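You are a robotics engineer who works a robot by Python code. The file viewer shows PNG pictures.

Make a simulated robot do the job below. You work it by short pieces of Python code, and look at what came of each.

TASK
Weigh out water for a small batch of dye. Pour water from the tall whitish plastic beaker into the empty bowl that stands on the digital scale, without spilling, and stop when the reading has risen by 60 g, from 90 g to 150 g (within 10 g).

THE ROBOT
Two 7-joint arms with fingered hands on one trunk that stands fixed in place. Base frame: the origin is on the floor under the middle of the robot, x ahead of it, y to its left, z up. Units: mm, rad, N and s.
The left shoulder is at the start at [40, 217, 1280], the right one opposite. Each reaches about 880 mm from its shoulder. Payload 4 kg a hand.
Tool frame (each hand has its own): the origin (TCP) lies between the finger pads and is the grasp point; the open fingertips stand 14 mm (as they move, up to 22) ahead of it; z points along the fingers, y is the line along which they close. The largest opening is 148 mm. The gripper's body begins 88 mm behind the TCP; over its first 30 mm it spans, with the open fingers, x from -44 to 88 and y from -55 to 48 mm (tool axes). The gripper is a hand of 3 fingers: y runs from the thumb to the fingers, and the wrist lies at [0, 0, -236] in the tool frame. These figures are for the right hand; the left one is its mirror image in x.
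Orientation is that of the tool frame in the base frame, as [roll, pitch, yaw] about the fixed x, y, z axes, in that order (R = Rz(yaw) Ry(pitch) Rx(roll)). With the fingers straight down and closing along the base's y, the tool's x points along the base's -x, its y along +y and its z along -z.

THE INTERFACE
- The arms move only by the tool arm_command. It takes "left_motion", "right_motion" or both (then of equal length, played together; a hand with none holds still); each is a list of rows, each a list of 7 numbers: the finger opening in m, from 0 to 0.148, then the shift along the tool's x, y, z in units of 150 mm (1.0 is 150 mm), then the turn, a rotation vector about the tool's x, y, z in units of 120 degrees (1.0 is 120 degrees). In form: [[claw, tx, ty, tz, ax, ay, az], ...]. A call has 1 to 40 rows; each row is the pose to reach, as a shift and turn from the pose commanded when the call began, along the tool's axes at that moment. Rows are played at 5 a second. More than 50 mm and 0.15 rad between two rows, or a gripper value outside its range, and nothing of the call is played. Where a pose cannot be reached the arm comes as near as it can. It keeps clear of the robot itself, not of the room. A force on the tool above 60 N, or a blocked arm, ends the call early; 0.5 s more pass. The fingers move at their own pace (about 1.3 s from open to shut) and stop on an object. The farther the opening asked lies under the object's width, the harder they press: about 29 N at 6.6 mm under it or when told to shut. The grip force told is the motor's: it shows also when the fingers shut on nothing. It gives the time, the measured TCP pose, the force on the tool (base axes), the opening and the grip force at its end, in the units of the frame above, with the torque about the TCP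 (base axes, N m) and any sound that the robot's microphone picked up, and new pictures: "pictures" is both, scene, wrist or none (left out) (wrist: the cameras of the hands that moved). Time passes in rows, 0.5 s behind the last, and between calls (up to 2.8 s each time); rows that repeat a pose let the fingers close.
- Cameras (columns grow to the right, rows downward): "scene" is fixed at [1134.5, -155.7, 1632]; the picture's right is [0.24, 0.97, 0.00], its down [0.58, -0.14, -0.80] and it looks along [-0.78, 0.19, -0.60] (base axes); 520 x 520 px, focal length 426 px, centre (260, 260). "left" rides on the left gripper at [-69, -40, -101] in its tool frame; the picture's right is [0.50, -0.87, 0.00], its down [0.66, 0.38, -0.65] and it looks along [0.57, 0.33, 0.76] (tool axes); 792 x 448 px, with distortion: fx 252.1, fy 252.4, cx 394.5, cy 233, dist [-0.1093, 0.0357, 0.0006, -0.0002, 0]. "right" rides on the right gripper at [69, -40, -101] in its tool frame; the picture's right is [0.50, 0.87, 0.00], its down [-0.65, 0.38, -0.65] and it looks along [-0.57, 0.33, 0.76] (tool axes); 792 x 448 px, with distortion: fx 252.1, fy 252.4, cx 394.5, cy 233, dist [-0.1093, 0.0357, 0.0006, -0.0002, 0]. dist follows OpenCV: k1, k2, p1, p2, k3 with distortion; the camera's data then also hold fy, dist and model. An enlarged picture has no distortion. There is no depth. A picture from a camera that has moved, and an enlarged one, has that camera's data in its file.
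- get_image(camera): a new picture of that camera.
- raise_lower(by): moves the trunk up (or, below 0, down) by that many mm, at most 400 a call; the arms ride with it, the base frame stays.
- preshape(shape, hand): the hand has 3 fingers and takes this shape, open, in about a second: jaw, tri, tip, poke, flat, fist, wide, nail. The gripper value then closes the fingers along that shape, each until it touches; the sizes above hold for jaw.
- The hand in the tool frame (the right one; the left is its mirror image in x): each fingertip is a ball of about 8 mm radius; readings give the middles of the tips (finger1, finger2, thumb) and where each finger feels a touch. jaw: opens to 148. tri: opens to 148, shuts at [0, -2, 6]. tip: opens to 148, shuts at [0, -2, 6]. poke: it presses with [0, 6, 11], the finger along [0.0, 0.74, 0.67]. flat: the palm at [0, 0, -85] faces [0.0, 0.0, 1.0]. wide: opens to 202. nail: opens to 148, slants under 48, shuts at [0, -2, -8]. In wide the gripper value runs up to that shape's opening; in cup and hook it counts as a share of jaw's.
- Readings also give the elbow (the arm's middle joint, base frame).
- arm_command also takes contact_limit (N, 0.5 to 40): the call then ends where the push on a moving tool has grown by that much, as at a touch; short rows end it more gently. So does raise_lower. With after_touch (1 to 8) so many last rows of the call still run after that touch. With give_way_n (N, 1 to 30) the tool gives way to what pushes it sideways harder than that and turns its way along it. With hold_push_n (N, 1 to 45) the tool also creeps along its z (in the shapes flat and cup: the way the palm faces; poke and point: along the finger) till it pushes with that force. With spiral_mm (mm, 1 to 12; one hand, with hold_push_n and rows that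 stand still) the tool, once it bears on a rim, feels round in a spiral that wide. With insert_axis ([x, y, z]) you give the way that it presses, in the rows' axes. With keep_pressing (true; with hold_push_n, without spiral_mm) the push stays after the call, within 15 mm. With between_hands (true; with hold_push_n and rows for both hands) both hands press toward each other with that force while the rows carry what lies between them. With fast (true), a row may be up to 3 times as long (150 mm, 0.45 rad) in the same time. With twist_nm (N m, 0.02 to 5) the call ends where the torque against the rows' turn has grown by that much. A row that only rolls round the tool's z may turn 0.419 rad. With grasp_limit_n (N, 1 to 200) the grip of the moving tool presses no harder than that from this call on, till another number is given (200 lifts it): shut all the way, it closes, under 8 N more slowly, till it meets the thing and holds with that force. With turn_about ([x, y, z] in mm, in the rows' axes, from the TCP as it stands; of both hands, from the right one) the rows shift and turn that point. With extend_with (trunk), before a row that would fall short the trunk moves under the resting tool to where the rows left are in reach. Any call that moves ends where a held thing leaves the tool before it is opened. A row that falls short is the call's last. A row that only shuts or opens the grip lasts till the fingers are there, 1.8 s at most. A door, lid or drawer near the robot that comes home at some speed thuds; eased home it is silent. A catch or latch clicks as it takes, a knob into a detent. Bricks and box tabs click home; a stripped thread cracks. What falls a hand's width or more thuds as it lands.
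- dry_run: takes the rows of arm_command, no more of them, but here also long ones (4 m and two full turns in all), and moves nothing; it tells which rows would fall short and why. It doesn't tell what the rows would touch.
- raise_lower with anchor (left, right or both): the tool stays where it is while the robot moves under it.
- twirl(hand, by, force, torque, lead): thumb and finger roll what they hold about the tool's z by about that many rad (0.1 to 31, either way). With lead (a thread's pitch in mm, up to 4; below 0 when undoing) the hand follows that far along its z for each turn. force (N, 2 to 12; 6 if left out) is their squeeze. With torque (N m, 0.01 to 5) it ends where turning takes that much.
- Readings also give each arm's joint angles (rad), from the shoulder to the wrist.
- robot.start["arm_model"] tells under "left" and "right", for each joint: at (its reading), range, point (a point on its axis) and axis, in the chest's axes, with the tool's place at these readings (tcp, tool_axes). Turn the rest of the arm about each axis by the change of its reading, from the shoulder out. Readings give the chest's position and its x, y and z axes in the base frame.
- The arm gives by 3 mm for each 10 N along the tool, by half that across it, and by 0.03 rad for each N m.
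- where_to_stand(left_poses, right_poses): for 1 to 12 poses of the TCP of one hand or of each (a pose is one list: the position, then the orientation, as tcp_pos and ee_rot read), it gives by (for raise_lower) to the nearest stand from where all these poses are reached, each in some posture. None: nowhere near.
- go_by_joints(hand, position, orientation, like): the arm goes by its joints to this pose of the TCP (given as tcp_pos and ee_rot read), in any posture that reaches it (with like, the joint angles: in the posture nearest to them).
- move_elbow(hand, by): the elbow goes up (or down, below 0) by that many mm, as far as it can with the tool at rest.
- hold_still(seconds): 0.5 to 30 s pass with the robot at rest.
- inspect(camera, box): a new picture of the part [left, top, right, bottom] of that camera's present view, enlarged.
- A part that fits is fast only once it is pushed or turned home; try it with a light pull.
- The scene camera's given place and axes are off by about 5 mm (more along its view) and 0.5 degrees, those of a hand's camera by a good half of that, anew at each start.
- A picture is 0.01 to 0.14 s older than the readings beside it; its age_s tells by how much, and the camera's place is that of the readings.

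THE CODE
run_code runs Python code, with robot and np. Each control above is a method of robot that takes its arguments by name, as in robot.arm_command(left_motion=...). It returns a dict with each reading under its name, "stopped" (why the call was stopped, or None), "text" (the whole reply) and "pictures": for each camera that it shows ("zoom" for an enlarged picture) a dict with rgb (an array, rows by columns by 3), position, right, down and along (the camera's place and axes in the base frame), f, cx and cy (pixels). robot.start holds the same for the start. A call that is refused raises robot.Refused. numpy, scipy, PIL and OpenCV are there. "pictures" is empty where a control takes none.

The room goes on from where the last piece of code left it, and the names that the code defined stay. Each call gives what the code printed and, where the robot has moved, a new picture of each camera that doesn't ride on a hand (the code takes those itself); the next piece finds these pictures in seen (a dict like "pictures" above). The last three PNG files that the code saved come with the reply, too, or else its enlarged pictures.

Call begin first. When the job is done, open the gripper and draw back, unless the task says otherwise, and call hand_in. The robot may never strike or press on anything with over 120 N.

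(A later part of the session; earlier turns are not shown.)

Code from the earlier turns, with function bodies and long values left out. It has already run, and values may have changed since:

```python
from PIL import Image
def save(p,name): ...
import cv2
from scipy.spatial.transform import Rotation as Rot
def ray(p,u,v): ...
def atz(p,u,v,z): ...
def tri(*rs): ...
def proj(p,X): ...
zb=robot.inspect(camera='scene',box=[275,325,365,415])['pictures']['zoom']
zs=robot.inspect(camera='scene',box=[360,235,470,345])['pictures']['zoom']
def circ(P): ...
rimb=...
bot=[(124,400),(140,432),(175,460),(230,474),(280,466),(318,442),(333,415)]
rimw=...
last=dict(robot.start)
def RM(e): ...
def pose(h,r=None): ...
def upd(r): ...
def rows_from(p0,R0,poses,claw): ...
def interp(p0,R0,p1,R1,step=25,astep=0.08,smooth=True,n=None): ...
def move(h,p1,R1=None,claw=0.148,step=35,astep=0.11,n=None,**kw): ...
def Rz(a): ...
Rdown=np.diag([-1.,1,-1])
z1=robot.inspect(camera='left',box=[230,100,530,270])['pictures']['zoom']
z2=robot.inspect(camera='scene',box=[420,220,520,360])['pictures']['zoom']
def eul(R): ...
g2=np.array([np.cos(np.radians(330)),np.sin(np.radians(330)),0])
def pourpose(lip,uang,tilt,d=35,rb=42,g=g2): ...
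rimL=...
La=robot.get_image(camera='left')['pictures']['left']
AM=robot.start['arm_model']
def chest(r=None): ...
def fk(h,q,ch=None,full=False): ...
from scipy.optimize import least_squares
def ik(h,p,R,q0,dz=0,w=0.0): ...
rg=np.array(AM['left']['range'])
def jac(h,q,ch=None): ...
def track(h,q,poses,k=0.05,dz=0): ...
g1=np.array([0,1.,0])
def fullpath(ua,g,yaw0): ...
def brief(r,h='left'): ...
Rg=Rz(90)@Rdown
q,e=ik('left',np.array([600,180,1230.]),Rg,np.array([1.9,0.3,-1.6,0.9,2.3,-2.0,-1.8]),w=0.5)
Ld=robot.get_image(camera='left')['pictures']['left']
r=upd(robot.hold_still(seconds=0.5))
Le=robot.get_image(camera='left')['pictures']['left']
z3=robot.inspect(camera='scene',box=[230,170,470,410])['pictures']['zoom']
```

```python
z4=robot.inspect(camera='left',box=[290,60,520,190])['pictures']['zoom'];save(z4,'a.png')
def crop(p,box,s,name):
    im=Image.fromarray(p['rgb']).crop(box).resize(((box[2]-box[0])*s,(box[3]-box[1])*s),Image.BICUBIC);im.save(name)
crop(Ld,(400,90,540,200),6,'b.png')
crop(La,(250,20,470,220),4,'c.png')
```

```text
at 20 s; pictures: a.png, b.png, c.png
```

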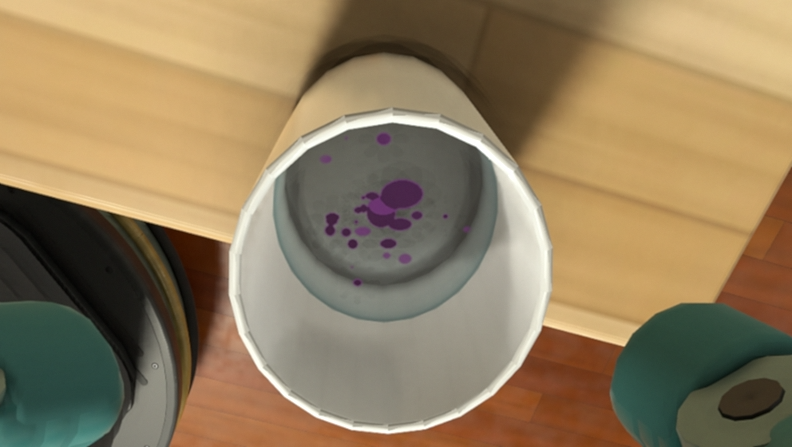

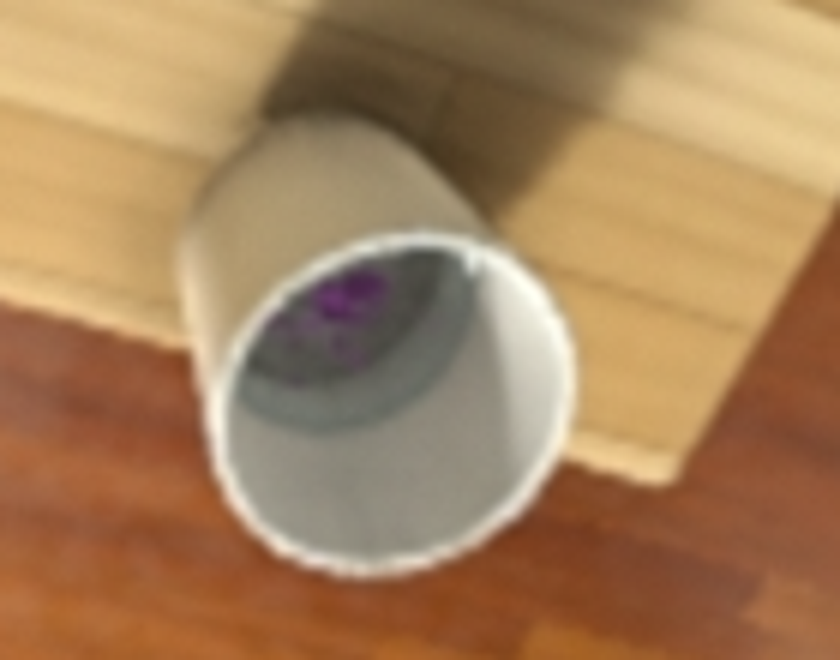

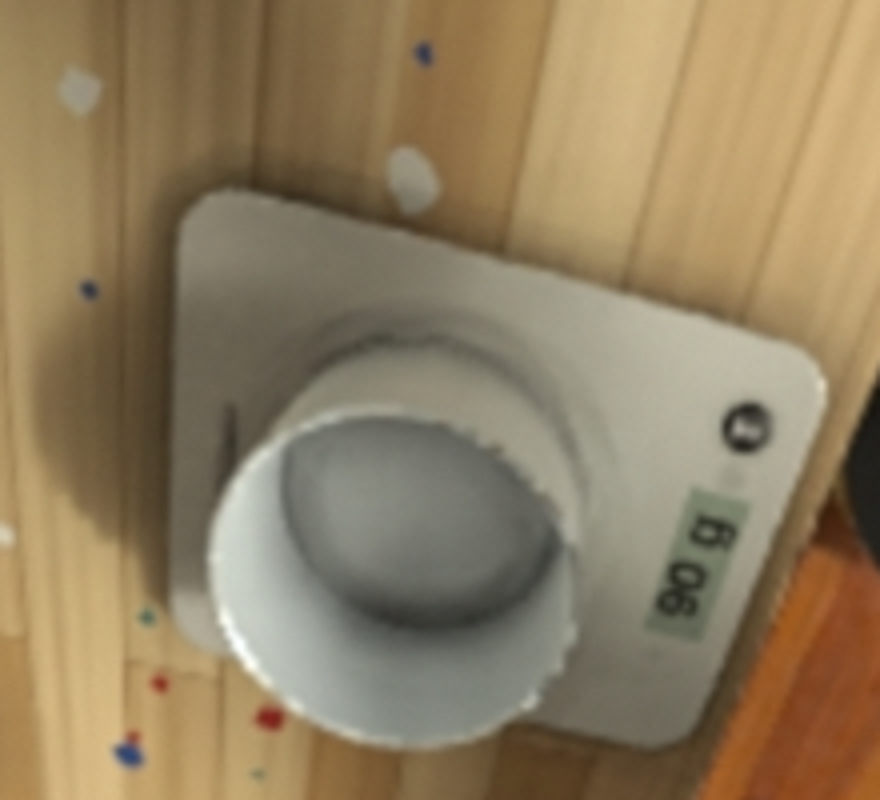

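```python
def unc(pts,box,s): return [(box[0]+(u+.5)/s-.5,box[1]+(v+.5)/s-.5) for u,v in pts]
def corr(p,x):
    C=np.stack([p['right'],p['down'],p['along']],1);q=dict(p)
    q['position']=p['position']+C@x[:3];C2=C@Rot.from_rotvec(x[3:]).as_matrix()
    q['right'],q['down'],q['along']=C2.T;return q
bA=(250,20,470,220);bD=(400,90,540,200)
rimb4=[(229,280),(239,215),(268,168),(325,123),(392,108),(465,125),(520,168),(545,215),(552,275),(540,335),(495,395),(420,430),(350,428),(280,390),(241,335)]
rimbD=unc([(212,425),(240,335),(320,262),(420,231),(510,255),(565,320),(578,385),(550,475),(470,548),(370,578),(280,555),(228,495)],bD,6)
rimwA=unc([(207,565),(225,490),(285,425),(370,402),(460,425),(545,495),(580,600),(560,670),(500,728),(410,750),(320,730),(240,660)],bA,4)
pts={'white':[('L',z1,(517,46)),('S',z2,(146,383)),('L',La,unc([(413,180)],bA,4)[0])],
'blue':[('L',z1,(345,93)),('S',z2,(332,386)),('L',La,unc([(89,290)],bA,4)[0])],
'blue3':[('L',z1,(321,319)),('S',z2,(367,209)),('L',La,unc([(128,755)],bA,4)[0])],
'red':[('L',z1,(345,285)),('S',z2,(335,236)),('L',La,unc([(159,684)],bA,4)[0])],
'white3':[('L',z1,(357,1)),('S',z2,(317,447)),('L',La,unc([(80,91)],bA,4)[0])],
'T':[('L',z1,(670,167)),('S',zs,(71,255)),('L',La,unc([(747,428)],bA,4)[0]),('L',Ld,(237,75.5))],
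'stick':[('L',z1,(259,280)),('S',z2,(459,162))]}
names=list(pts)
circs={'beaker':[('S',zb,rimb),('L',z4,rimb4),('L',Ld,rimbD)],'bowl':[('S',zs,rimw),('L',z1,rimL),('L',La,rimwA)]}
def unpack(x): return {'S':x[:6],'L':x[6:12]},x[12],x[13:13+3*len(names)].reshape(-1,3),x[13+3*len(names):].reshape(-1,4)
def res(x):
    c,zt,P,C=unpack(x);out=[x[:3]/5,x[3:6]/.009,x[6:9]/3,x[9:12]/.005]
    for n,X in zip(names,P):
        for k,p,uv in pts[n]:
            o,d=ray(corr(p,c[k]),*uv);out.append(np.cross(X-o,d)/1.5)
        if n not in('T','stick'): out.append([(X[2]-zt)/0.5])
    for n,cc in zip(circs,C):
        for k,p,uvs in circs[n]:
            pc=corr(p,c[k]);out.append([(np.linalg.norm(atz(pc,u,v,cc[2])[:2]-cc[:2])-cc[3])/2.5 for u,v in uvs])
    return np.concatenate(out)
x0=np.r_[np.zeros(12),900,np.concatenate([tri(*[ray(p,*uv) for k,p,uv in pts[n]])[0] for n in names]),644,76,1005,42,445,430,1000,56]
s=least_squares(res,x0,x_scale='jac');cal,zt,P,C=unpack(s.x)
np.set_printoptions(suppress=True,precision=3)
print(cal,zt,dict(zip(names,P.round(1))),C,s.cost)
print('sd',np.sqrt(np.diag(np.linalg.inv(s.jac.T@s.jac)))[[12,-8,-7,-6,-5,-4,-3,-2,-1]])
z4c=corr(z4,cal['L'])
for z in (925,935,945): print('water',z,circ([atz(z4c,u,v,z) for u,v in [(274,200),(285,255),(325,303),(385,321),(445,303),(486,255),(497,200)]]))
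print('bottom',circ([atz(corr(zb,cal['S']),u,v,zt+2) for u,v in bot]))
```

```text
{'S': array([ 1.497,  0.143,  0.746, -0.004, -0.004,  0.005]), 'L': array([-1.045,  1.389,  1.028, -0.003, -0.001,  0.001])} 901.8562719257917 {'white': array([530.7, 376.1, 901.8]), 'blue': array([561.9, 488.7, 901.9]), 'blue3': array([414.7, 620.2, 901.9]), 'red': array([434.3, 580.4, 901.9]), 'white3': array([603.8, 449.4, 901.8]), 'T': array([411.8, 317.5, 920.7]), 'stick': array([ 538.3,  541.2, 1053.7])} [[ 649.42    72.186 1008.851   41.549]
 [ 445.21   428.833  992.992   56.193]] 7.674182239890779
sd [3.788 1.308 1.461 3.738 0.507 2.051 1.566 3.718 0.527]
water 925 (array([648.6,  66.9]), np.float64(38.0), np.float64(0.2))
water 935 (array([649.8,  69.6]), np.float64(36.7), np.float64(0.2))
water 945 (array([651. ,  72.2]), np.float64(35.4), np.float64(0.19))
bottom (array([650.7,  71.5]), np.float64(37.7), np.float64(0.33))
at 20 s; pictures: none, as the robot has not moved
```

```python
r=move('left',[649.5,72,1060],Rg,claw=0.125,n=6)
r=move('left',[649.5,72,974],Rg,claw=0.125,n=10,contact_limit=5)
r=upd(robot.hold_still(seconds=0.5));brief(r);print(r['left_fingertips'])
Lf=robot.get_image(camera='left')['pictures']['left'];save(Lf,'a.png')
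z5=robot.inspect(camera='scene',box=[250,270,400,420])['pictures']['zoom'];save(z5,'b.png')
```

```text
t | 21.9 | stopped | None | tcp_pos=[648.9, 72.6, 1060.7] | ee_rot=[-3.139, 0.001, -1.569] | force=[-0.1, 0.7, 0.7] | wrist_torque=[0.02, -0.02, 0.0] | gripper_width=123.2 | finger_force=0.1 | joint angles=[1.606, 0.099, -1.607, 0.77, 2.229, -1.906, -1.857] | elbow=[403.8, 222.4, 1295.2]
t | 26.5 | stopped | None | tcp_pos=[649.9, 70.7, 973.1] | ee_rot=[-3.139, 0.001, -1.569] | force=[0.3, 0.1, 0.2] | wrist_torque=[0.01, 0.01, 0.0] | gripper_width=123.2 | finger_force=0.0 | joint angles=[1.457, 0.072, -1.595, 0.705, 2.061, -1.756, -1.96] | elbow=[404.9, 212.0, 1247.4]
t | 27.1 | stopped | None | tcp_pos=[649.8, 70.9, 973.2] | ee_rot=[-3.139, 0.001, -1.569] | force=[0.2, 0.2, -0.6] | wrist_torque=[0.0, -0.02, 0.01] | gripper_width=123.2 | finger_force=0.0 | joint angles=[1.457, 0.072, -1.595, 0.707, 2.061, -1.756, -1.958] | elbow=[404.9, 212.0, 1247.4]
[[-61.1, 35.0, 5.4], [61.1, 35.4, 5.8], [-0.4, -69.8, 6.0]]
at 27 s; pictures: scene, a.png, b.png
```

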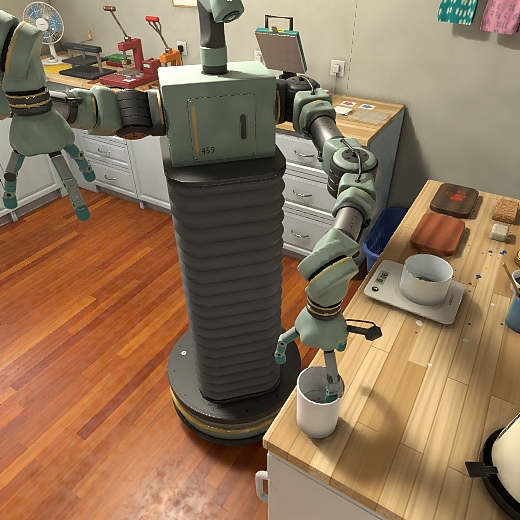

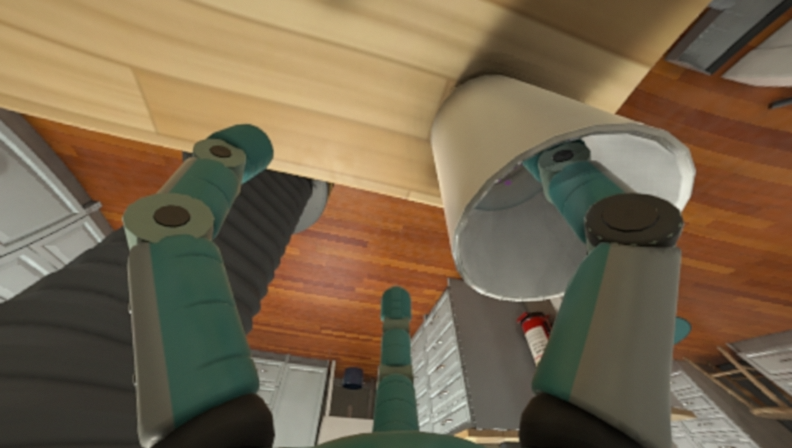

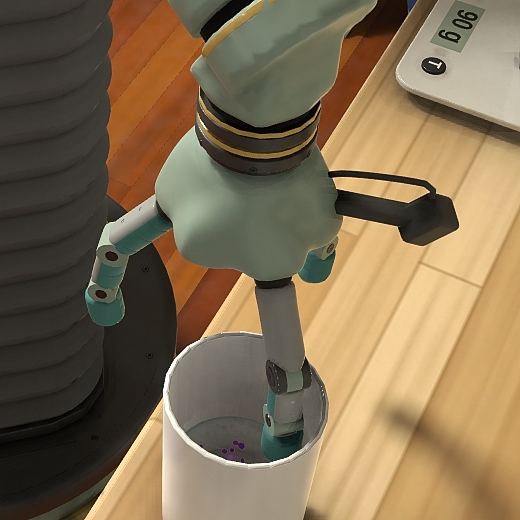

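```python
print(r['text'])
z6=robot.inspect(camera='scene',box=[270,350,370,450])['pictures']['zoom'];save(z6,'a.png')
rimF=[(455,245),(470,205),(510,165),(560,137),(620,124),(665,130),(692,155),(692,190),(500,300),(470,287)]
for z in (1000,1009,1018): print(z,circ([atz(corr(Lf,cal['L']),u,v,z) for u,v in rimF]))
rim5=[(162,395),(175,358),(210,337),(250,332),(318,375),(329,405),(320,440),(290,461),(255,467),(210,459),(178,435)]
for z in (1000,1009,1018): print(z,circ([atz(corr(z5,cal['S']),u,v,z) for u,v in rim5]))
p,R=pose('left');print([(p+R@np.array(t)).round(1) for t in last['left_fingertips']])
```

```text
t: 27.1
left_tcp_pos: [649.8, 70.9, 973.2]
left_ee_rot: [-3.139, 0.001, -1.569]
left_force: [0.2, 0.2, -0.6]
left_mean force: [-0.25, -0.1, -0.13]
left_wrist_torque: [0.0, -0.02, 0.01]
left_gripper_width: 123.2
left_finger_force: 0.0
left_shape: jaw
left_fingertips: [[-61.1, 35.0, 5.4], [61.1, 35.4, 5.8], [-0.4, -69.8, 6.0]]
left_joint angles: [1.457, 0.072, -1.595, 0.707, 2.061, -1.756, -1.958]
left_elbow: [404.9, 212.0, 1247.4]
right_tcp_pos: [412.0, -339.9, 1272.6]
right_ee_rot: [3.14, -0.001, 3.141]
right_force: [-0.3, 0.0, -0.3]
right_mean force: [0.34, 0.37, -0.05]
right_wrist_torque: [-0.02, 0.01, -0.02]
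right_gripper_width: 147.7
right_finger_force: 0.0
right_shape: jaw
right_fingertips: [[71.1, 41.2, 6.7], [-71.0, 41.5, 6.3], [0.4, -82.1, 5.3]]
right_joint angles: [2.222, 1.03, -1.707, 1.822, -2.061, 2.424, 1.484]
right_elbow: [209.7, -512.9, 1410.9]
trunk travel left (down, up): [-455.0, 51.0]
chest position: [6.2, -1.0, 1284.3]
chest axes: [[1.0, 0.0, -0.0048], [0.0, 1.0, 0.0015], [0.0048, -0.0015, 1.0]]
1000 (array([714.2,  43. ]), np.float64(46.6), np.float64(0.29))
1009 (array([710.9,  54.3]), np.float64(41.0), np.float64(0.25))
1018 (array([707.5,  65.6]), np.float64(35.5), np.float64(0.22))
1000 (array([705.3,  57. ]), np.float64(41.8), np.float64(0.61))
1009 (array([711.4,  54. ]), np.float64(41.2), np.float64(0.61))
1018 (array([717.5,  51. ]), np.float64(40.6), np.float64(0.6))
[array([614.7, 131.9, 967.8]), array([614.5,   9.7, 967.2]), array([719.6,  71.4, 967.4])]
at 27 s; pictures: a.png
```

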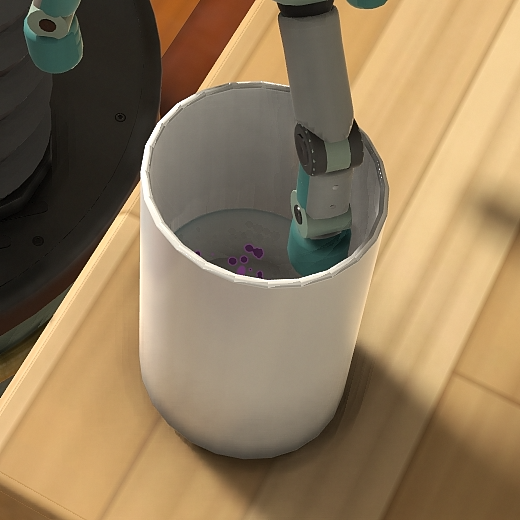

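```python
r=move('left',[649.8,70.9,1065],Rg,claw=0.125,n=10,contact_limit=5)
r=upd(robot.hold_still(seconds=1))
Lg=robot.get_image(camera='left')['pictures']['left'];save(Lg,'a.png')
z7=robot.inspect(camera='scene',box=[270,350,370,450])['pictures']['zoom'];save(z7,'b.png')
p0,R0=pose('left')
ps=[(np.array([680,63,1060.]),Rg),(np.array([711,54,1045.]),Rg),(np.array([711,54,974.]),Rg)]
print(robot.dry_run(left_motion=rows_from(p0,R0,ps,0.125))['text'])
print(robot.where_to_stand(left_poses=[[711,54,974]+eul(Rg),[711,54,1040]+eul(Rg)])['text'])
for z in (974,1040):
  for dz in (-100,-50,0,50):
    q,e=ik('left',np.array([711,54,z]),Rg,np.array(last['left_joint angles']),dz);print(z,dz,q.round(2),round(e,1))
```

```text
t | 31.4 | stopped | None | tcp_pos=[649.7, 71.7, 1064.3] | ee_rot=[3.136, -0.003, -1.569] | force=[-0.4, -0.6, -0.4] | wrist_torque=[-0.01, 0.02, 0.01] | gripper_width=123.2 | finger_force=0.0 | joint angles=[1.609, 0.086, -1.59, 0.733, 2.244, -1.936, -1.864] | elbow=[406.1, 218.2, 1299.2]
left hand would fall short: row 1, 2, 3 (row 1: the arm is stretched; short by 11.0 mm and 0.0 rad; no clear posture reaches the last pose from here; it does with the tool turned by [0.0, -0.524, 0.0] rad about the base axes; with extend_with the robot looks for a place from which the rows are in reach)
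left fingertips at the last pose, as now bent (base frame): [[676.0, 115.0, 969.0], [676.0, -7.0, 969.0], [781.0, 54.0, 969.0]]
by: None
974 -100 [ 1.6  -0.16 -1.51  0.19  2.08 -1.82 -2.23] 28.6
974 -50 [ 1.53 -0.16 -1.52  0.19  2.01 -1.72 -2.27] 28.7
974 0 [ 1.45 -0.15 -1.52  0.19  1.95 -1.61 -2.31] 31.2
974 50 [ 1.37 -0.15 -1.54  0.19  1.89 -1.49 -2.36] 36.3
1040 -100 [ 1.7  -0.15 -1.41  0.19  2.07 -1.95 -2.16] 32.2
1040 -50 [ 1.63 -0.15 -1.53  0.19  2.13 -1.84 -2.21] 29.1
1040 0 [ 1.55 -0.16 -1.51  0.19  2.03 -1.75 -2.26] 28.4
1040 50 [ 1.47 -0.15 -1.54  0.19  1.99 -1.64 -2.3 ] 30.1
at 32 s; pictures: scene, a.png, b.png
```

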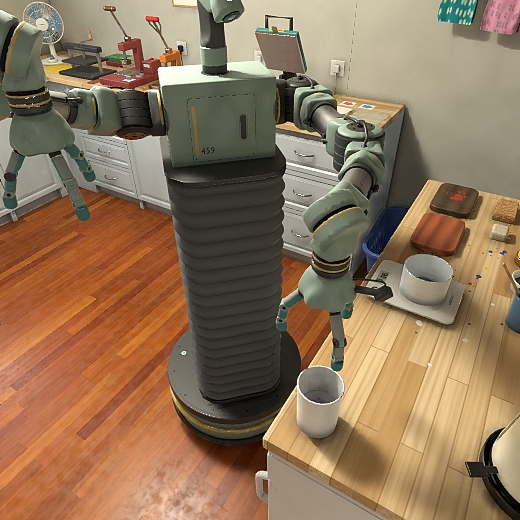

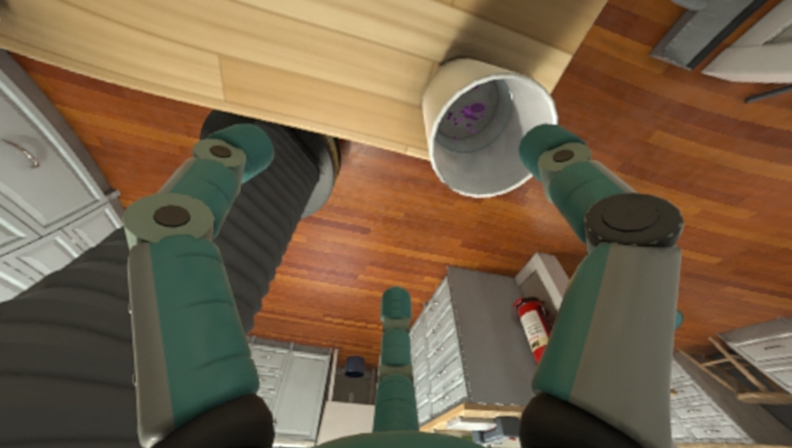

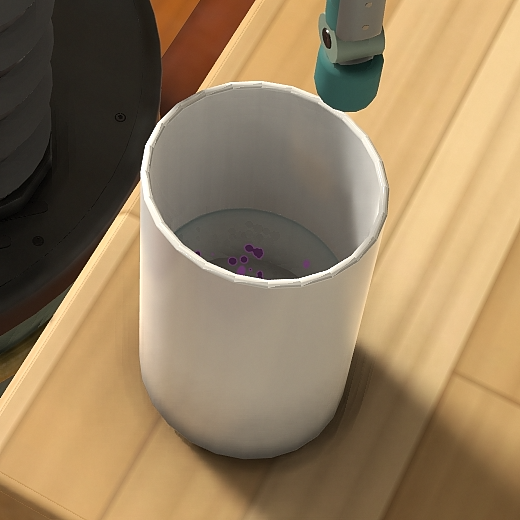

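```python
ang=np.radians(166);uu=np.array([np.cos(ang),np.sin(ang),0])
Rt=Rot.from_rotvec(np.cross([0,0,1],uu)*np.radians(14)).as_matrix()@Rz(136)@Rdown
print(Rt[:,2])
def tcp_for(c,R): return np.array(c,float)-R@np.array([0,0,6.])
p0,R0=pose('left')
ps=[(np.array([660,68,1075.]),Rt),(tcp_for([711,54,1050],Rt),Rt),(tcp_for([711,54,971],Rt),Rt),(tcp_for([711,54,985],Rt),Rt),(tcp_for([650,72,985],Rt),Rt)]
d=robot.dry_run(left_motion=rows_from(p0,R0,ps,0.148));print(d['text'])
if 'every row is in reach' in d['text']:
    r=move('left',[660,68,1075.],Rt,claw=0.14)
    r=move('left',tcp_for([711,54,1052],Rt),Rt,claw=0.14,n=6)
    r=upd(robot.hold_still(seconds=1));brief(r)
    Lh=robot.get_image(camera='left')['pictures']['left'];save(Lh,'a.png')
    z8=robot.inspect(camera='scene',box=[250,300,400,450])['pictures']['zoom'];save(z8,'b.png')
```

```text
[ 0.235 -0.059 -0.97 ]
every row is in reach
left fingertips at the last pose, as now bent (base frame): [[584.0, 89.0, 969.0], [668.0, 4.0, 994.0], [698.0, 122.0, 994.0]]
t | 35.4 | stopped | None | tcp_pos=[659.7, 66.6, 1075.4] | ee_rot=[-3.016, -0.212, -0.783] | force=[0.3, 0.0, 0.0] | wrist_torque=[-0.02, 0.0, -0.01] | gripper_width=139.7 | finger_force=0.0 | joint angles=[1.66, 0.255, -1.698, 1.152, 1.998, -1.566, -0.967] | elbow=[397.8, 279.3, 1320.3]
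t | 37.1 | stopped | None | tcp_pos=[711.3, 56.5, 1059.1] | ee_rot=[-3.016, -0.21, -0.783] | force=[0.0, 0.1, -0.5] | wrist_torque=[0.0, 0.02, 0.0] | gripper_width=139.7 | finger_force=0.1 | joint angles=[1.587, 0.066, -1.632, 0.696, 1.993, -1.567, -1.237] | elbow=[405.3, 209.0, 1296.0]
t | 38.1 | stopped | None | tcp_pos=[711.3, 56.2, 1059.0] | ee_rot=[-3.016, -0.212, -0.783] | force=[-0.8, -0.8, -0.2] | wrist_torque=[0.02, 0.0, -0.01] | gripper_width=139.7 | finger_force=0.1 | joint angles=[1.587, 0.066, -1.632, 0.698, 1.991, -1.566, -1.236] | elbow=[405.3, 209.0, 1296.0]
at 38 s; pictures: scene, a.png, b.png
```

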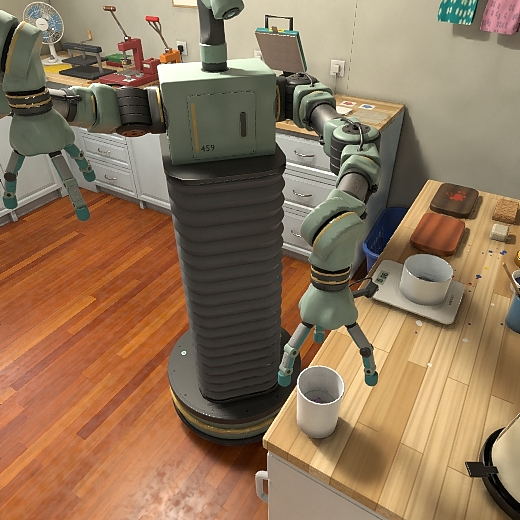

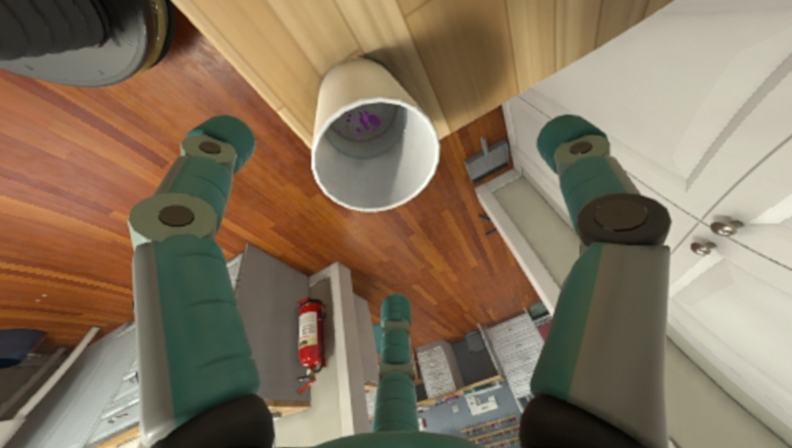

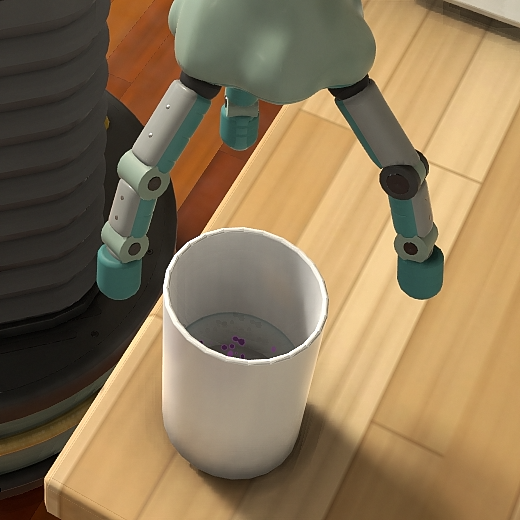

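```python
rimH=[(311,155),(319,128),(345,105),(380,97),(412,105),(433,125),(440,152),(430,183),(403,206),(372,212),(340,205),(318,183)]
print(circ([atz(corr(Lh,cal['L']),u,v,1009) for u,v in rimH]))
def ringimg(p,c,rad,name,k,box=None,s=1):
    im=p['rgb'].copy()
    for cc,rr in zip(c,rad):
        a=np.linspace(0,2*np.pi,36,endpoint=False)
        P=np.array(cc)+np.stack([rr*np.cos(a),rr*np.sin(a),0*a],1)
        for u,v in proj(corr(p,cal[k]),P): cv2.circle(im,(int(round(u)),int(round(v))),1,(255,0,0),-1)
    Image.fromarray(im).save(name)
r=move('left',tcp_for([711,54,1000],Rt),Rt,claw=0.14,n=7,contact_limit=4)
r=upd(robot.hold_still(seconds=0.5))
Li=robot.get_image(camera='left')['pictures']['left'];ringimg(Li,[(711,54,1009)],[41.5],'a.png','L')
```

```text
(array([707.9,  55.4]), np.float64(41.2), np.float64(0.55))
t | 41.1 | stopped | None | tcp_pos=[709.3, 51.9, 1002.3] | ee_rot=[-3.016, -0.212, -0.783] | force=[0.5, 0.1, -0.5] | wrist_torque=[-0.02, 0.01, 0.01] | gripper_width=139.7 | finger_force=0.1 | joint angles=[1.496, 0.051, -1.634, 0.668, 1.904, -1.471, -1.274] | elbow=[403.2, 203.3, 1261.0]
at 42 s; pictures: scene, a.png
```

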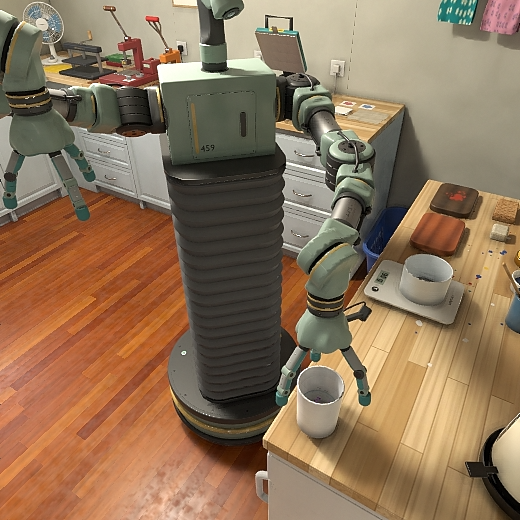

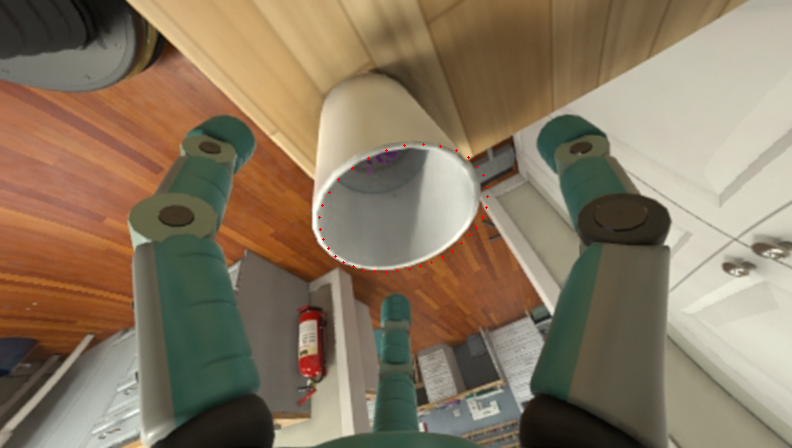

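```python
def hold(h,claw,n=3,**kw):
    r=upd(robot.arm_command(**{h+'_motion':[[claw,0,0,0,0,0,0]]*n},**kw));brief(r,h);return r
r=move('left',tcp_for([708.5,55,976],Rt),Rt,claw=0.14,n=5,contact_limit=4)
r=hold('left',0.102,3)
Lj=robot.get_image(camera='left')['pictures']['left'];ringimg(Lj,[(708.5,55,1009)],[41.5],'a.png','L')
z9=robot.inspect(camera='scene',box=[250,300,400,450])['pictures']['zoom'];save(z9,'b.png')
print(r['left_fingertips'])
```

```text
t | 43.3 | stopped | None | tcp_pos=[706.2, 57.3, 984.6] | ee_rot=[-3.023, -0.214, -0.775] | force=[-0.5, -0.1, -0.8] | wrist_torque=[0.0, 0.0, 0.02] | gripper_width=139.7 | finger_force=0.1 | joint angles=[1.466, 0.065, -1.634, 0.684, 1.88, -1.44, -1.272] | elbow=[406.9, 210.6, 1252.6]
t | 44.9 | stopped | None | tcp_pos=[705.8, 57.7, 983.6] | ee_rot=[-3.021, -0.209, -0.777] | force=[0.0, 0.8, 0.5] | wrist_torque=[-0.02, 0.03, 0.01] | gripper_width=101.5 | finger_force=0.0 | joint angles=[1.466, 0.063, -1.634, 0.681, 1.878, -1.442, -1.276] | elbow=[406.9, 210.6, 1252.6]
[[-51.0, 29.7, 5.8], [51.0, 28.7, 5.8], [-0.2, -58.4, 7.0]]
at 45 s; pictures: scene, a.png, b.png
```

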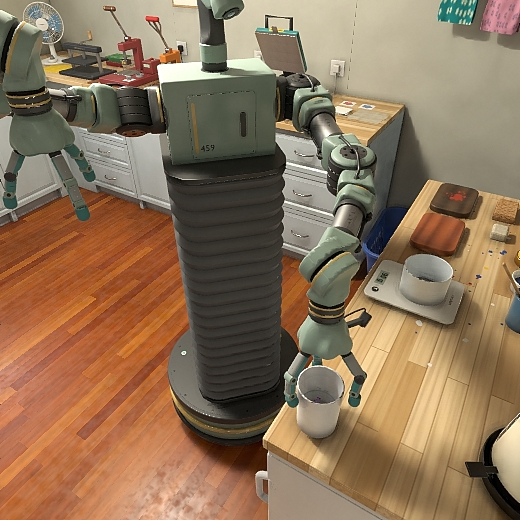

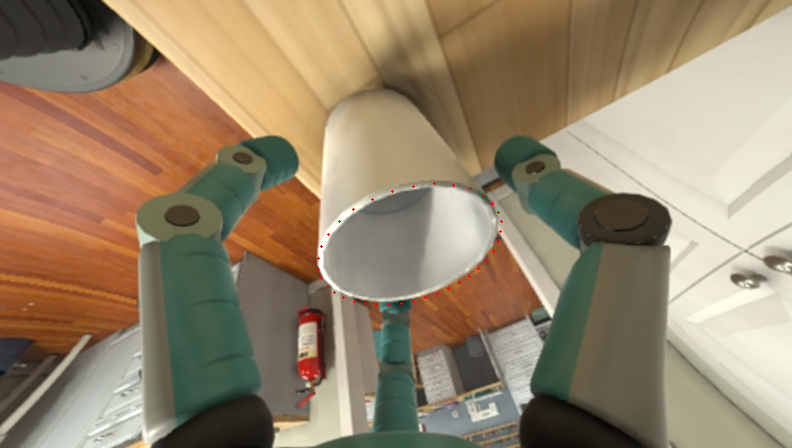

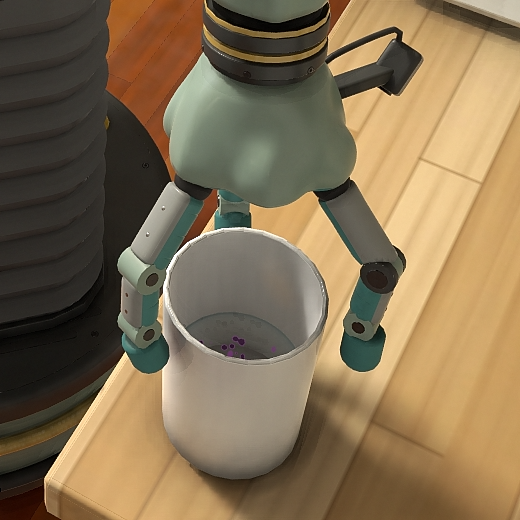

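```python
r=hold('left',0.0,3,grasp_limit_n=6)
r=upd(robot.hold_still(seconds=1));print(r['text'])
Lk=robot.get_image(camera='left')['pictures']['left'];ringimg(Lk,[(708.5,55,1009)],[41.5],'a.png','L')
z9=robot.inspect(camera='scene',box=[250,300,400,450])['pictures']['zoom'];save(z9,'b.png')
```

```text
t | 47.4 | stopped | None | tcp_pos=[705.8, 57.4, 983.2] | ee_rot=[-3.021, -0.209, -0.777] | force=[0.4, 0.2, 0.2] | wrist_torque=[0.05, 0.01, 0.0] | gripper_width=76.5 | finger_force=5.9 | joint angles=[1.466, 0.063, -1.634, 0.682, 1.878, -1.44, -1.274] | elbow=[403.0, 208.6, 1252.3]
t: 48.4
left_tcp_pos: [706.0, 57.8, 983.8]
left_ee_rot: [-3.021, -0.209, -0.777]
left_force: [-0.7, 0.2, 0.5]
left_mean force: [-0.21, -0.21, 0.07]
left_wrist_torque: [0.0, 0.02, -0.01]
left_gripper_width: 76.4
left_finger_force: 5.6
left_shape: jaw
left_fingertips: [[-36.3, 21.1, 6.2], [45.2, 25.9, 6.2], [-0.5, -45.8, 6.0]]
left_touch: [[-31.1, 19.0, 7.1], [40.4, 23.2, 4.7], [1.1, -40.5, 4.7]]
left_joint angles: [1.466, 0.063, -1.634, 0.682, 1.878, -1.442, -1.274]
left_elbow: [407.0, 209.5, 1253.9]
right_tcp_pos: [412.1, -339.8, 1272.6]
right_ee_rot: [3.14, -0.001, 3.141]
right_force: [-0.7, 0.2, -0.5]
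right_mean force: [0.08, 0.0, -0.11]
right_wrist_torque: [0.04, 0.0, 0.02]
right_gripper_width: 147.7
right_finger_force: 0.2
right_shape: jaw
right_fingertips: [[71.1, 41.2, 6.7], [-71.0, 41.5, 6.3], [0.4, -82.1, 5.3]]
right_joint angles: [2.206, 1.038, -1.7, 1.836, -2.059, 2.41, 1.499]
right_elbow: [212.6, -515.4, 1415.3]
trunk travel left (down, up): [-461.0, 44.0]
chest position: [6.6, -2.7, 1291.5]
chest axes: [[1.0, 0.0, -0.0051], [0.0, 1.0, 0.0015], [0.0051, -0.0015, 1.0]]
at 48 s; pictures: scene, a.png, b.png
```

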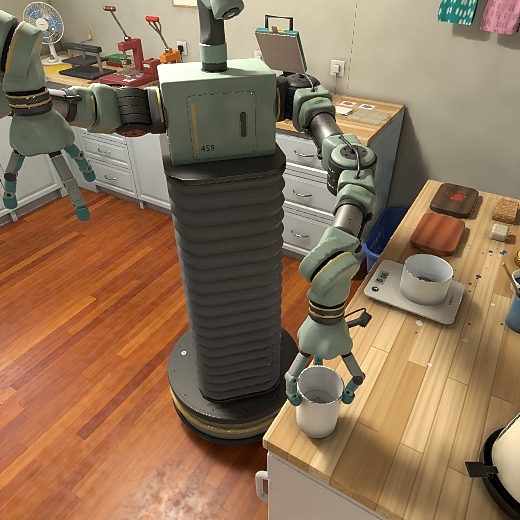

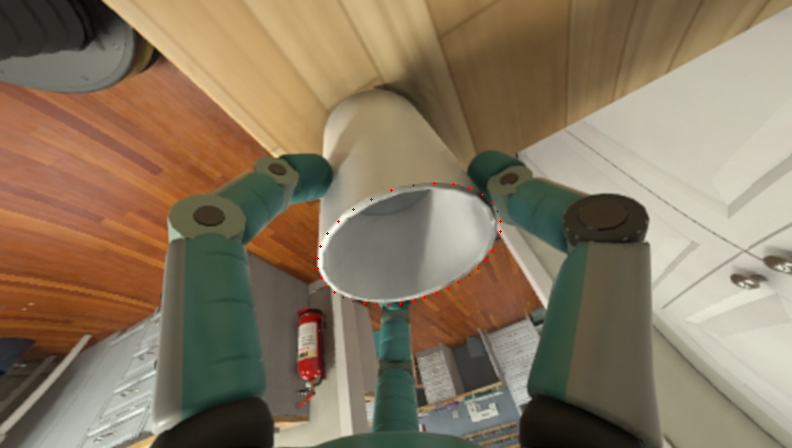

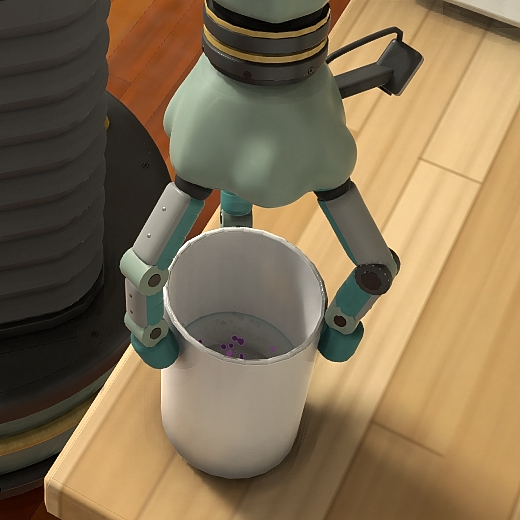

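```python
pg,Rgr=pose('left')
r=move('left',pg+[0,0,12],Rgr,claw=0.0,n=5,grasp_limit_n=8)
r=upd(robot.hold_still(seconds=1));print(r['left_mean force'],r['left_fingertips'],r.get('left_touch'))
Lk=robot.get_image(camera='left')['pictures']['left'];ringimg(Lk,[(708.5,55,1021)],[41.5],'a.png','L')
z9=robot.inspect(camera='scene',box=[250,300,400,450])['pictures']['zoom'];save(z9,'b.png')
```

```text
t | 49.8 | stopped | None | tcp_pos=[705.7, 57.0, 996.8] | ee_rot=[-3.021, -0.209, -0.777] | force=[0.0, 0.3, -1.9] | wrist_torque=[0.0, -0.01, 0.03] | gripper_width=75.5 | finger_force=8.2 | joint angles=[1.485, 0.072, -1.627, 0.703, 1.888, -1.47, -1.253] | elbow=[403.7, 210.3, 1259.2]
[0.18, 0.07, -2.17] [[-36.3, 21.1, 6.2], [44.5, 26.7, 6.4], [-0.6, -45.0, 6.0]] [[-30.3, 19.2, 6.3], [39.4, 24.2, 5.1], [1.3, -38.7, 5.2]]
at 51 s; pictures: scene, a.png, b.png
```

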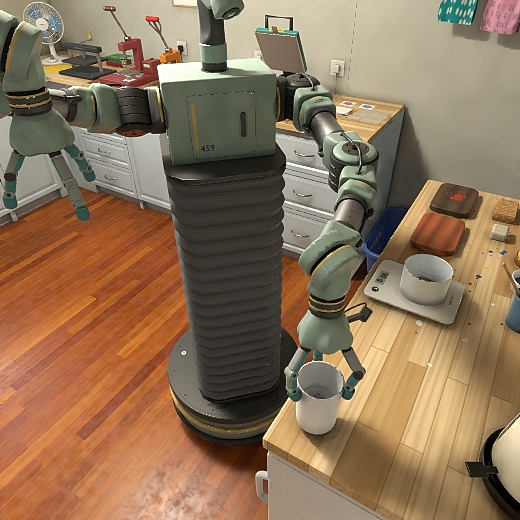

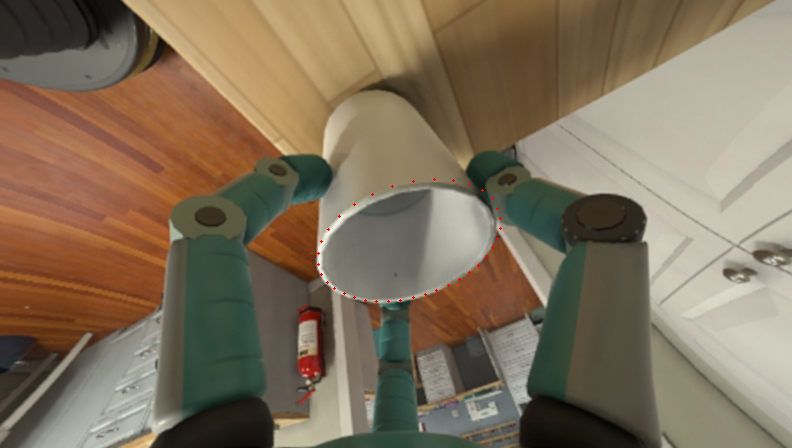

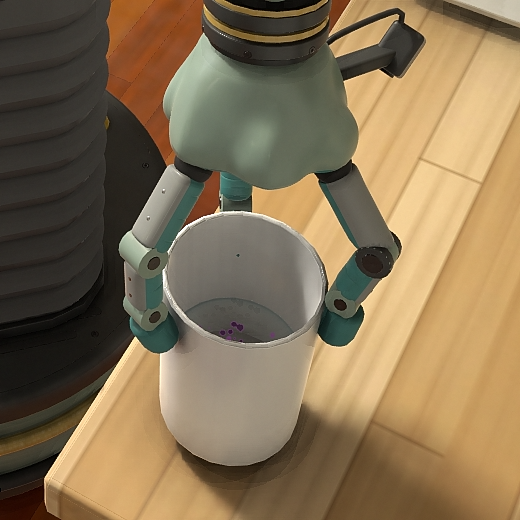

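```python
sh=np.array([-60,25,0])
r=move('left',pg+sh+[0,0,12],Rgr,claw=0.0,n=12)
r=move('left',pg+sh+[0,0,-2],Rgr,claw=0.0,n=8,contact_limit=2.5)
r=upd(robot.hold_still(seconds=1));print(r['left_mean force'],r['left_tcp_pos'],r['left_fingertips'],r.get('left_touch'))
z9=robot.inspect(camera='scene',box=[250,280,400,430])['pictures']['zoom'];save(z9,'b.png')
```

```text
t | 54.2 | stopped | None | tcp_pos=[644.9, 83.7, 995.3] | ee_rot=[-3.021, -0.209, -0.777] | force=[0.8, 0.1, -2.5] | wrist_torque=[0.0, -0.01, 0.03] | gripper_width=75.2 | finger_force=8.0 | joint angles=[1.532, 0.309, -1.728, 1.234, 1.84, -1.435, -0.953] | elbow=[396.8, 300.8, 1272.2]
t | 56.1 | stopped | None | tcp_pos=[647.5, 80.6, 983.8] | ee_rot=[-3.021, -0.209, -0.777] | force=[-0.1, -0.9, 0.3] | wrist_torque=[0.05, 0.05, -0.02] | gripper_width=75.3 | finger_force=8.1 | joint angles=[1.51, 0.298, -1.726, 1.213, 1.819, -1.417, -0.965] | elbow=[396.3, 297.2, 1266.8]
[-0.56, -0.16, 1.17] [647.6, 80.7, 983.8] [[-35.4, 21.6, 6.1], [44.5, 26.7, 6.4], [0.3, -43.8, 6.1]] [[-29.7, 18.5, 7.1], [41.6, 24.0, 5.5], [0.2, -38.7, 5.2]]
at 57 s; pictures: scene, b.png
```

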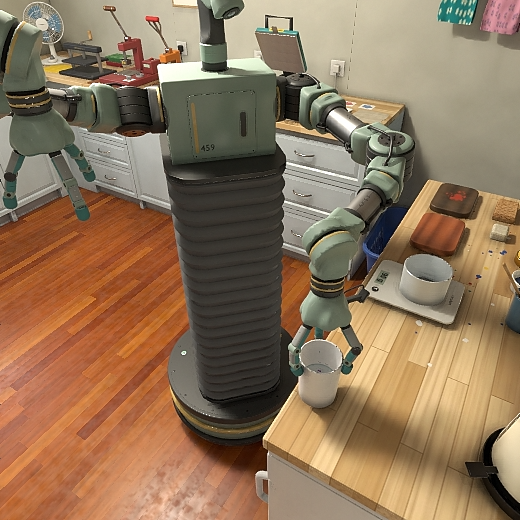

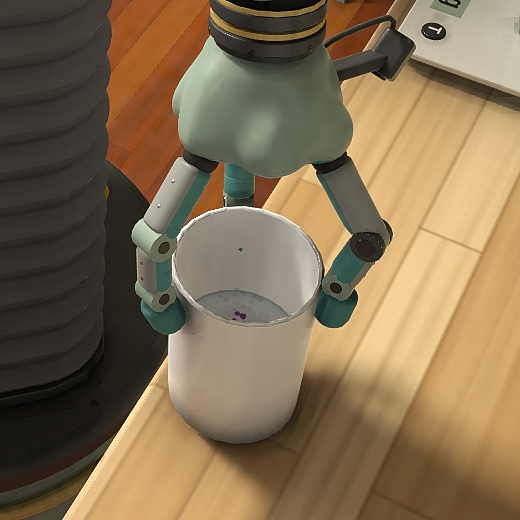

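```python
def center_from_tips(r):
    p,R=pose('left',r);T=np.array([p+R@np.array(t) for t in r['left_fingertips']]);return circ(T),T[:,2]
cc,_=center_from_tips(r);print(cc,_)
Bc=np.array(cc[0])
r=hold('left',0.14,3)
r=move('left',[Bc[0],Bc[1],990],Rg,claw=0.14,n=14,contact_limit=4)
r=upd(robot.hold_still(seconds=0.5))
Lk=robot.get_image(camera='left')['pictures']['left'];ringimg(Lk,[(*Bc,1009)],[41.5],'a.png','L')
z9=robot.inspect(camera='scene',box=[250,280,400,430])['pictures']['zoom'];ringimg(z9,[(*Bc,1009)],[41.5],'b.png','S')
```

```text
(array([652.8,  74.9]), np.float64(45.4), np.float64(0.0)) [967.989 983.676 983.093]
t | 59.1 | stopped | None | tcp_pos=[646.2, 80.6, 982.3] | ee_rot=[-3.021, -0.211, -0.777] | force=[0.2, 0.9, 0.1] | wrist_torque=[-0.02, 0.05, 0.01] | gripper_width=139.5 | finger_force=0.0 | joint angles=[1.506, 0.298, -1.726, 1.21, 1.817, -1.415, -0.969] | elbow=[396.9, 294.8, 1263.8]
t | 63.3 | stopped | None | tcp_pos=[653.2, 75.7, 988.6] | ee_rot=[3.141, 0.001, -1.573] | force=[-0.4, -0.4, -0.5] | wrist_torque=[-0.01, -0.03, 0.0] | gripper_width=139.5 | finger_force=0.0 | joint angles=[1.473, 0.068, -1.592, 0.679, 2.08, -1.78, -1.976] | elbow=[405.7, 211.8, 1256.9]
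at 64 s; pictures: scene, a.png, b.png
```

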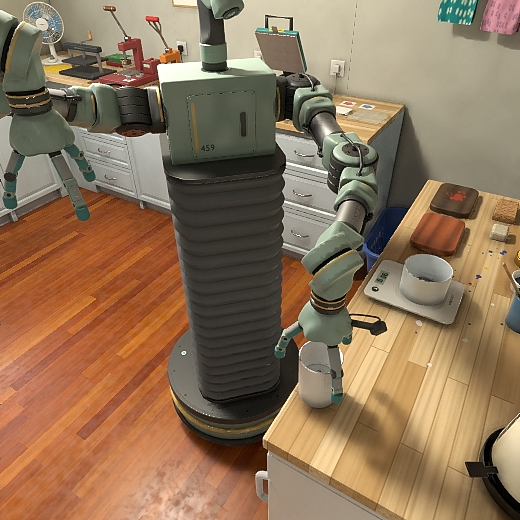

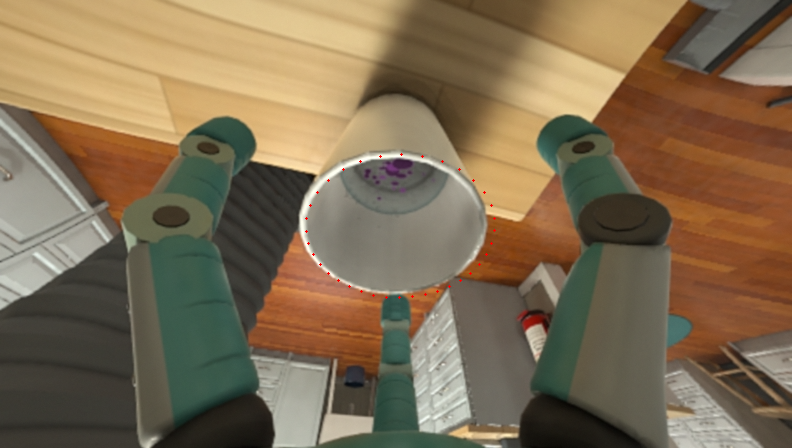

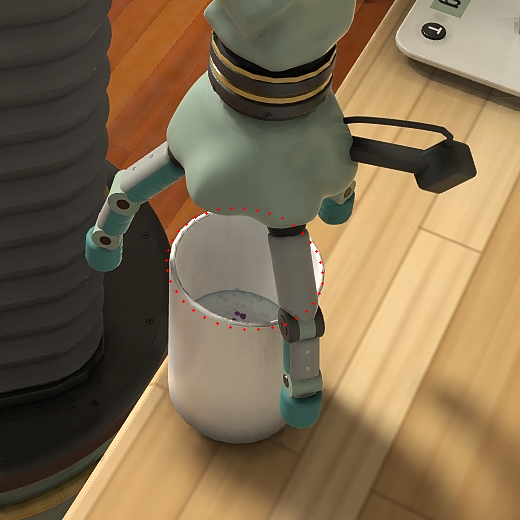

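```python
r=move('left',[652.5,75.5,969],Rg,claw=0.12,n=5,contact_limit=4)
r=hold('left',0.0,3,grasp_limit_n=6)
r=upd(robot.hold_still(seconds=1));print(r['left_mean force'],r['left_tcp_pos'],r['left_fingertips'],r.get('left_touch'))
print(circ(np.array(r['left_fingertips'])))
Lk=robot.get_image(camera='left')['pictures']['left'];ringimg(Lk,[(*Bc,1009)],[41.5],'a.png','L')
z9=robot.inspect(camera='scene',box=[250,280,400,430])['pictures']['zoom'];ringimg(z9,[(*Bc,1009)],[41.5],'b.png','S')
```

```text
t | 65.5 | stopped | None | tcp_pos=[652.9, 75.7, 969.6] | ee_rot=[3.141, 0.001, -1.573] | force=[-0.2, -0.9, -0.2] | wrist_torque=[-0.01, 0.03, 0.0] | gripper_width=118.8 | finger_force=0.1 | joint angles=[1.438, 0.052, -1.587, 0.637, 2.046, -1.744, -2.016] | elbow=[403.7, 205.8, 1242.7]
t | 68.7 | stopped | None | tcp_pos=[653.9, 75.1, 968.6] | ee_rot=[3.141, 0.001, -1.573] | force=[-0.5, -0.2, 0.1] | wrist_torque=[-0.02, 0.01, 0.0] | gripper_width=74.5 | finger_force=6.2 | joint angles=[1.438, 0.052, -1.587, 0.639, 2.046, -1.744, -2.016] | elbow=[404.0, 204.4, 1244.5]
[-0.5, -0.14, 0.25] [653.9, 75.1, 968.6] [[-40.8, 22.3, 5.8], [39.9, 22.8, 5.8], [-0.6, -43.8, 5.7]] [[-35.1, 21.0, 6.0], [34.9, 20.2, 6.0], [0.4, -38.0, 5.5]]
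(array([-0.3,  1.6]), np.float64(45.4), np.float64(0.0))
at 70 s; pictures: scene, a.png, b.png
```

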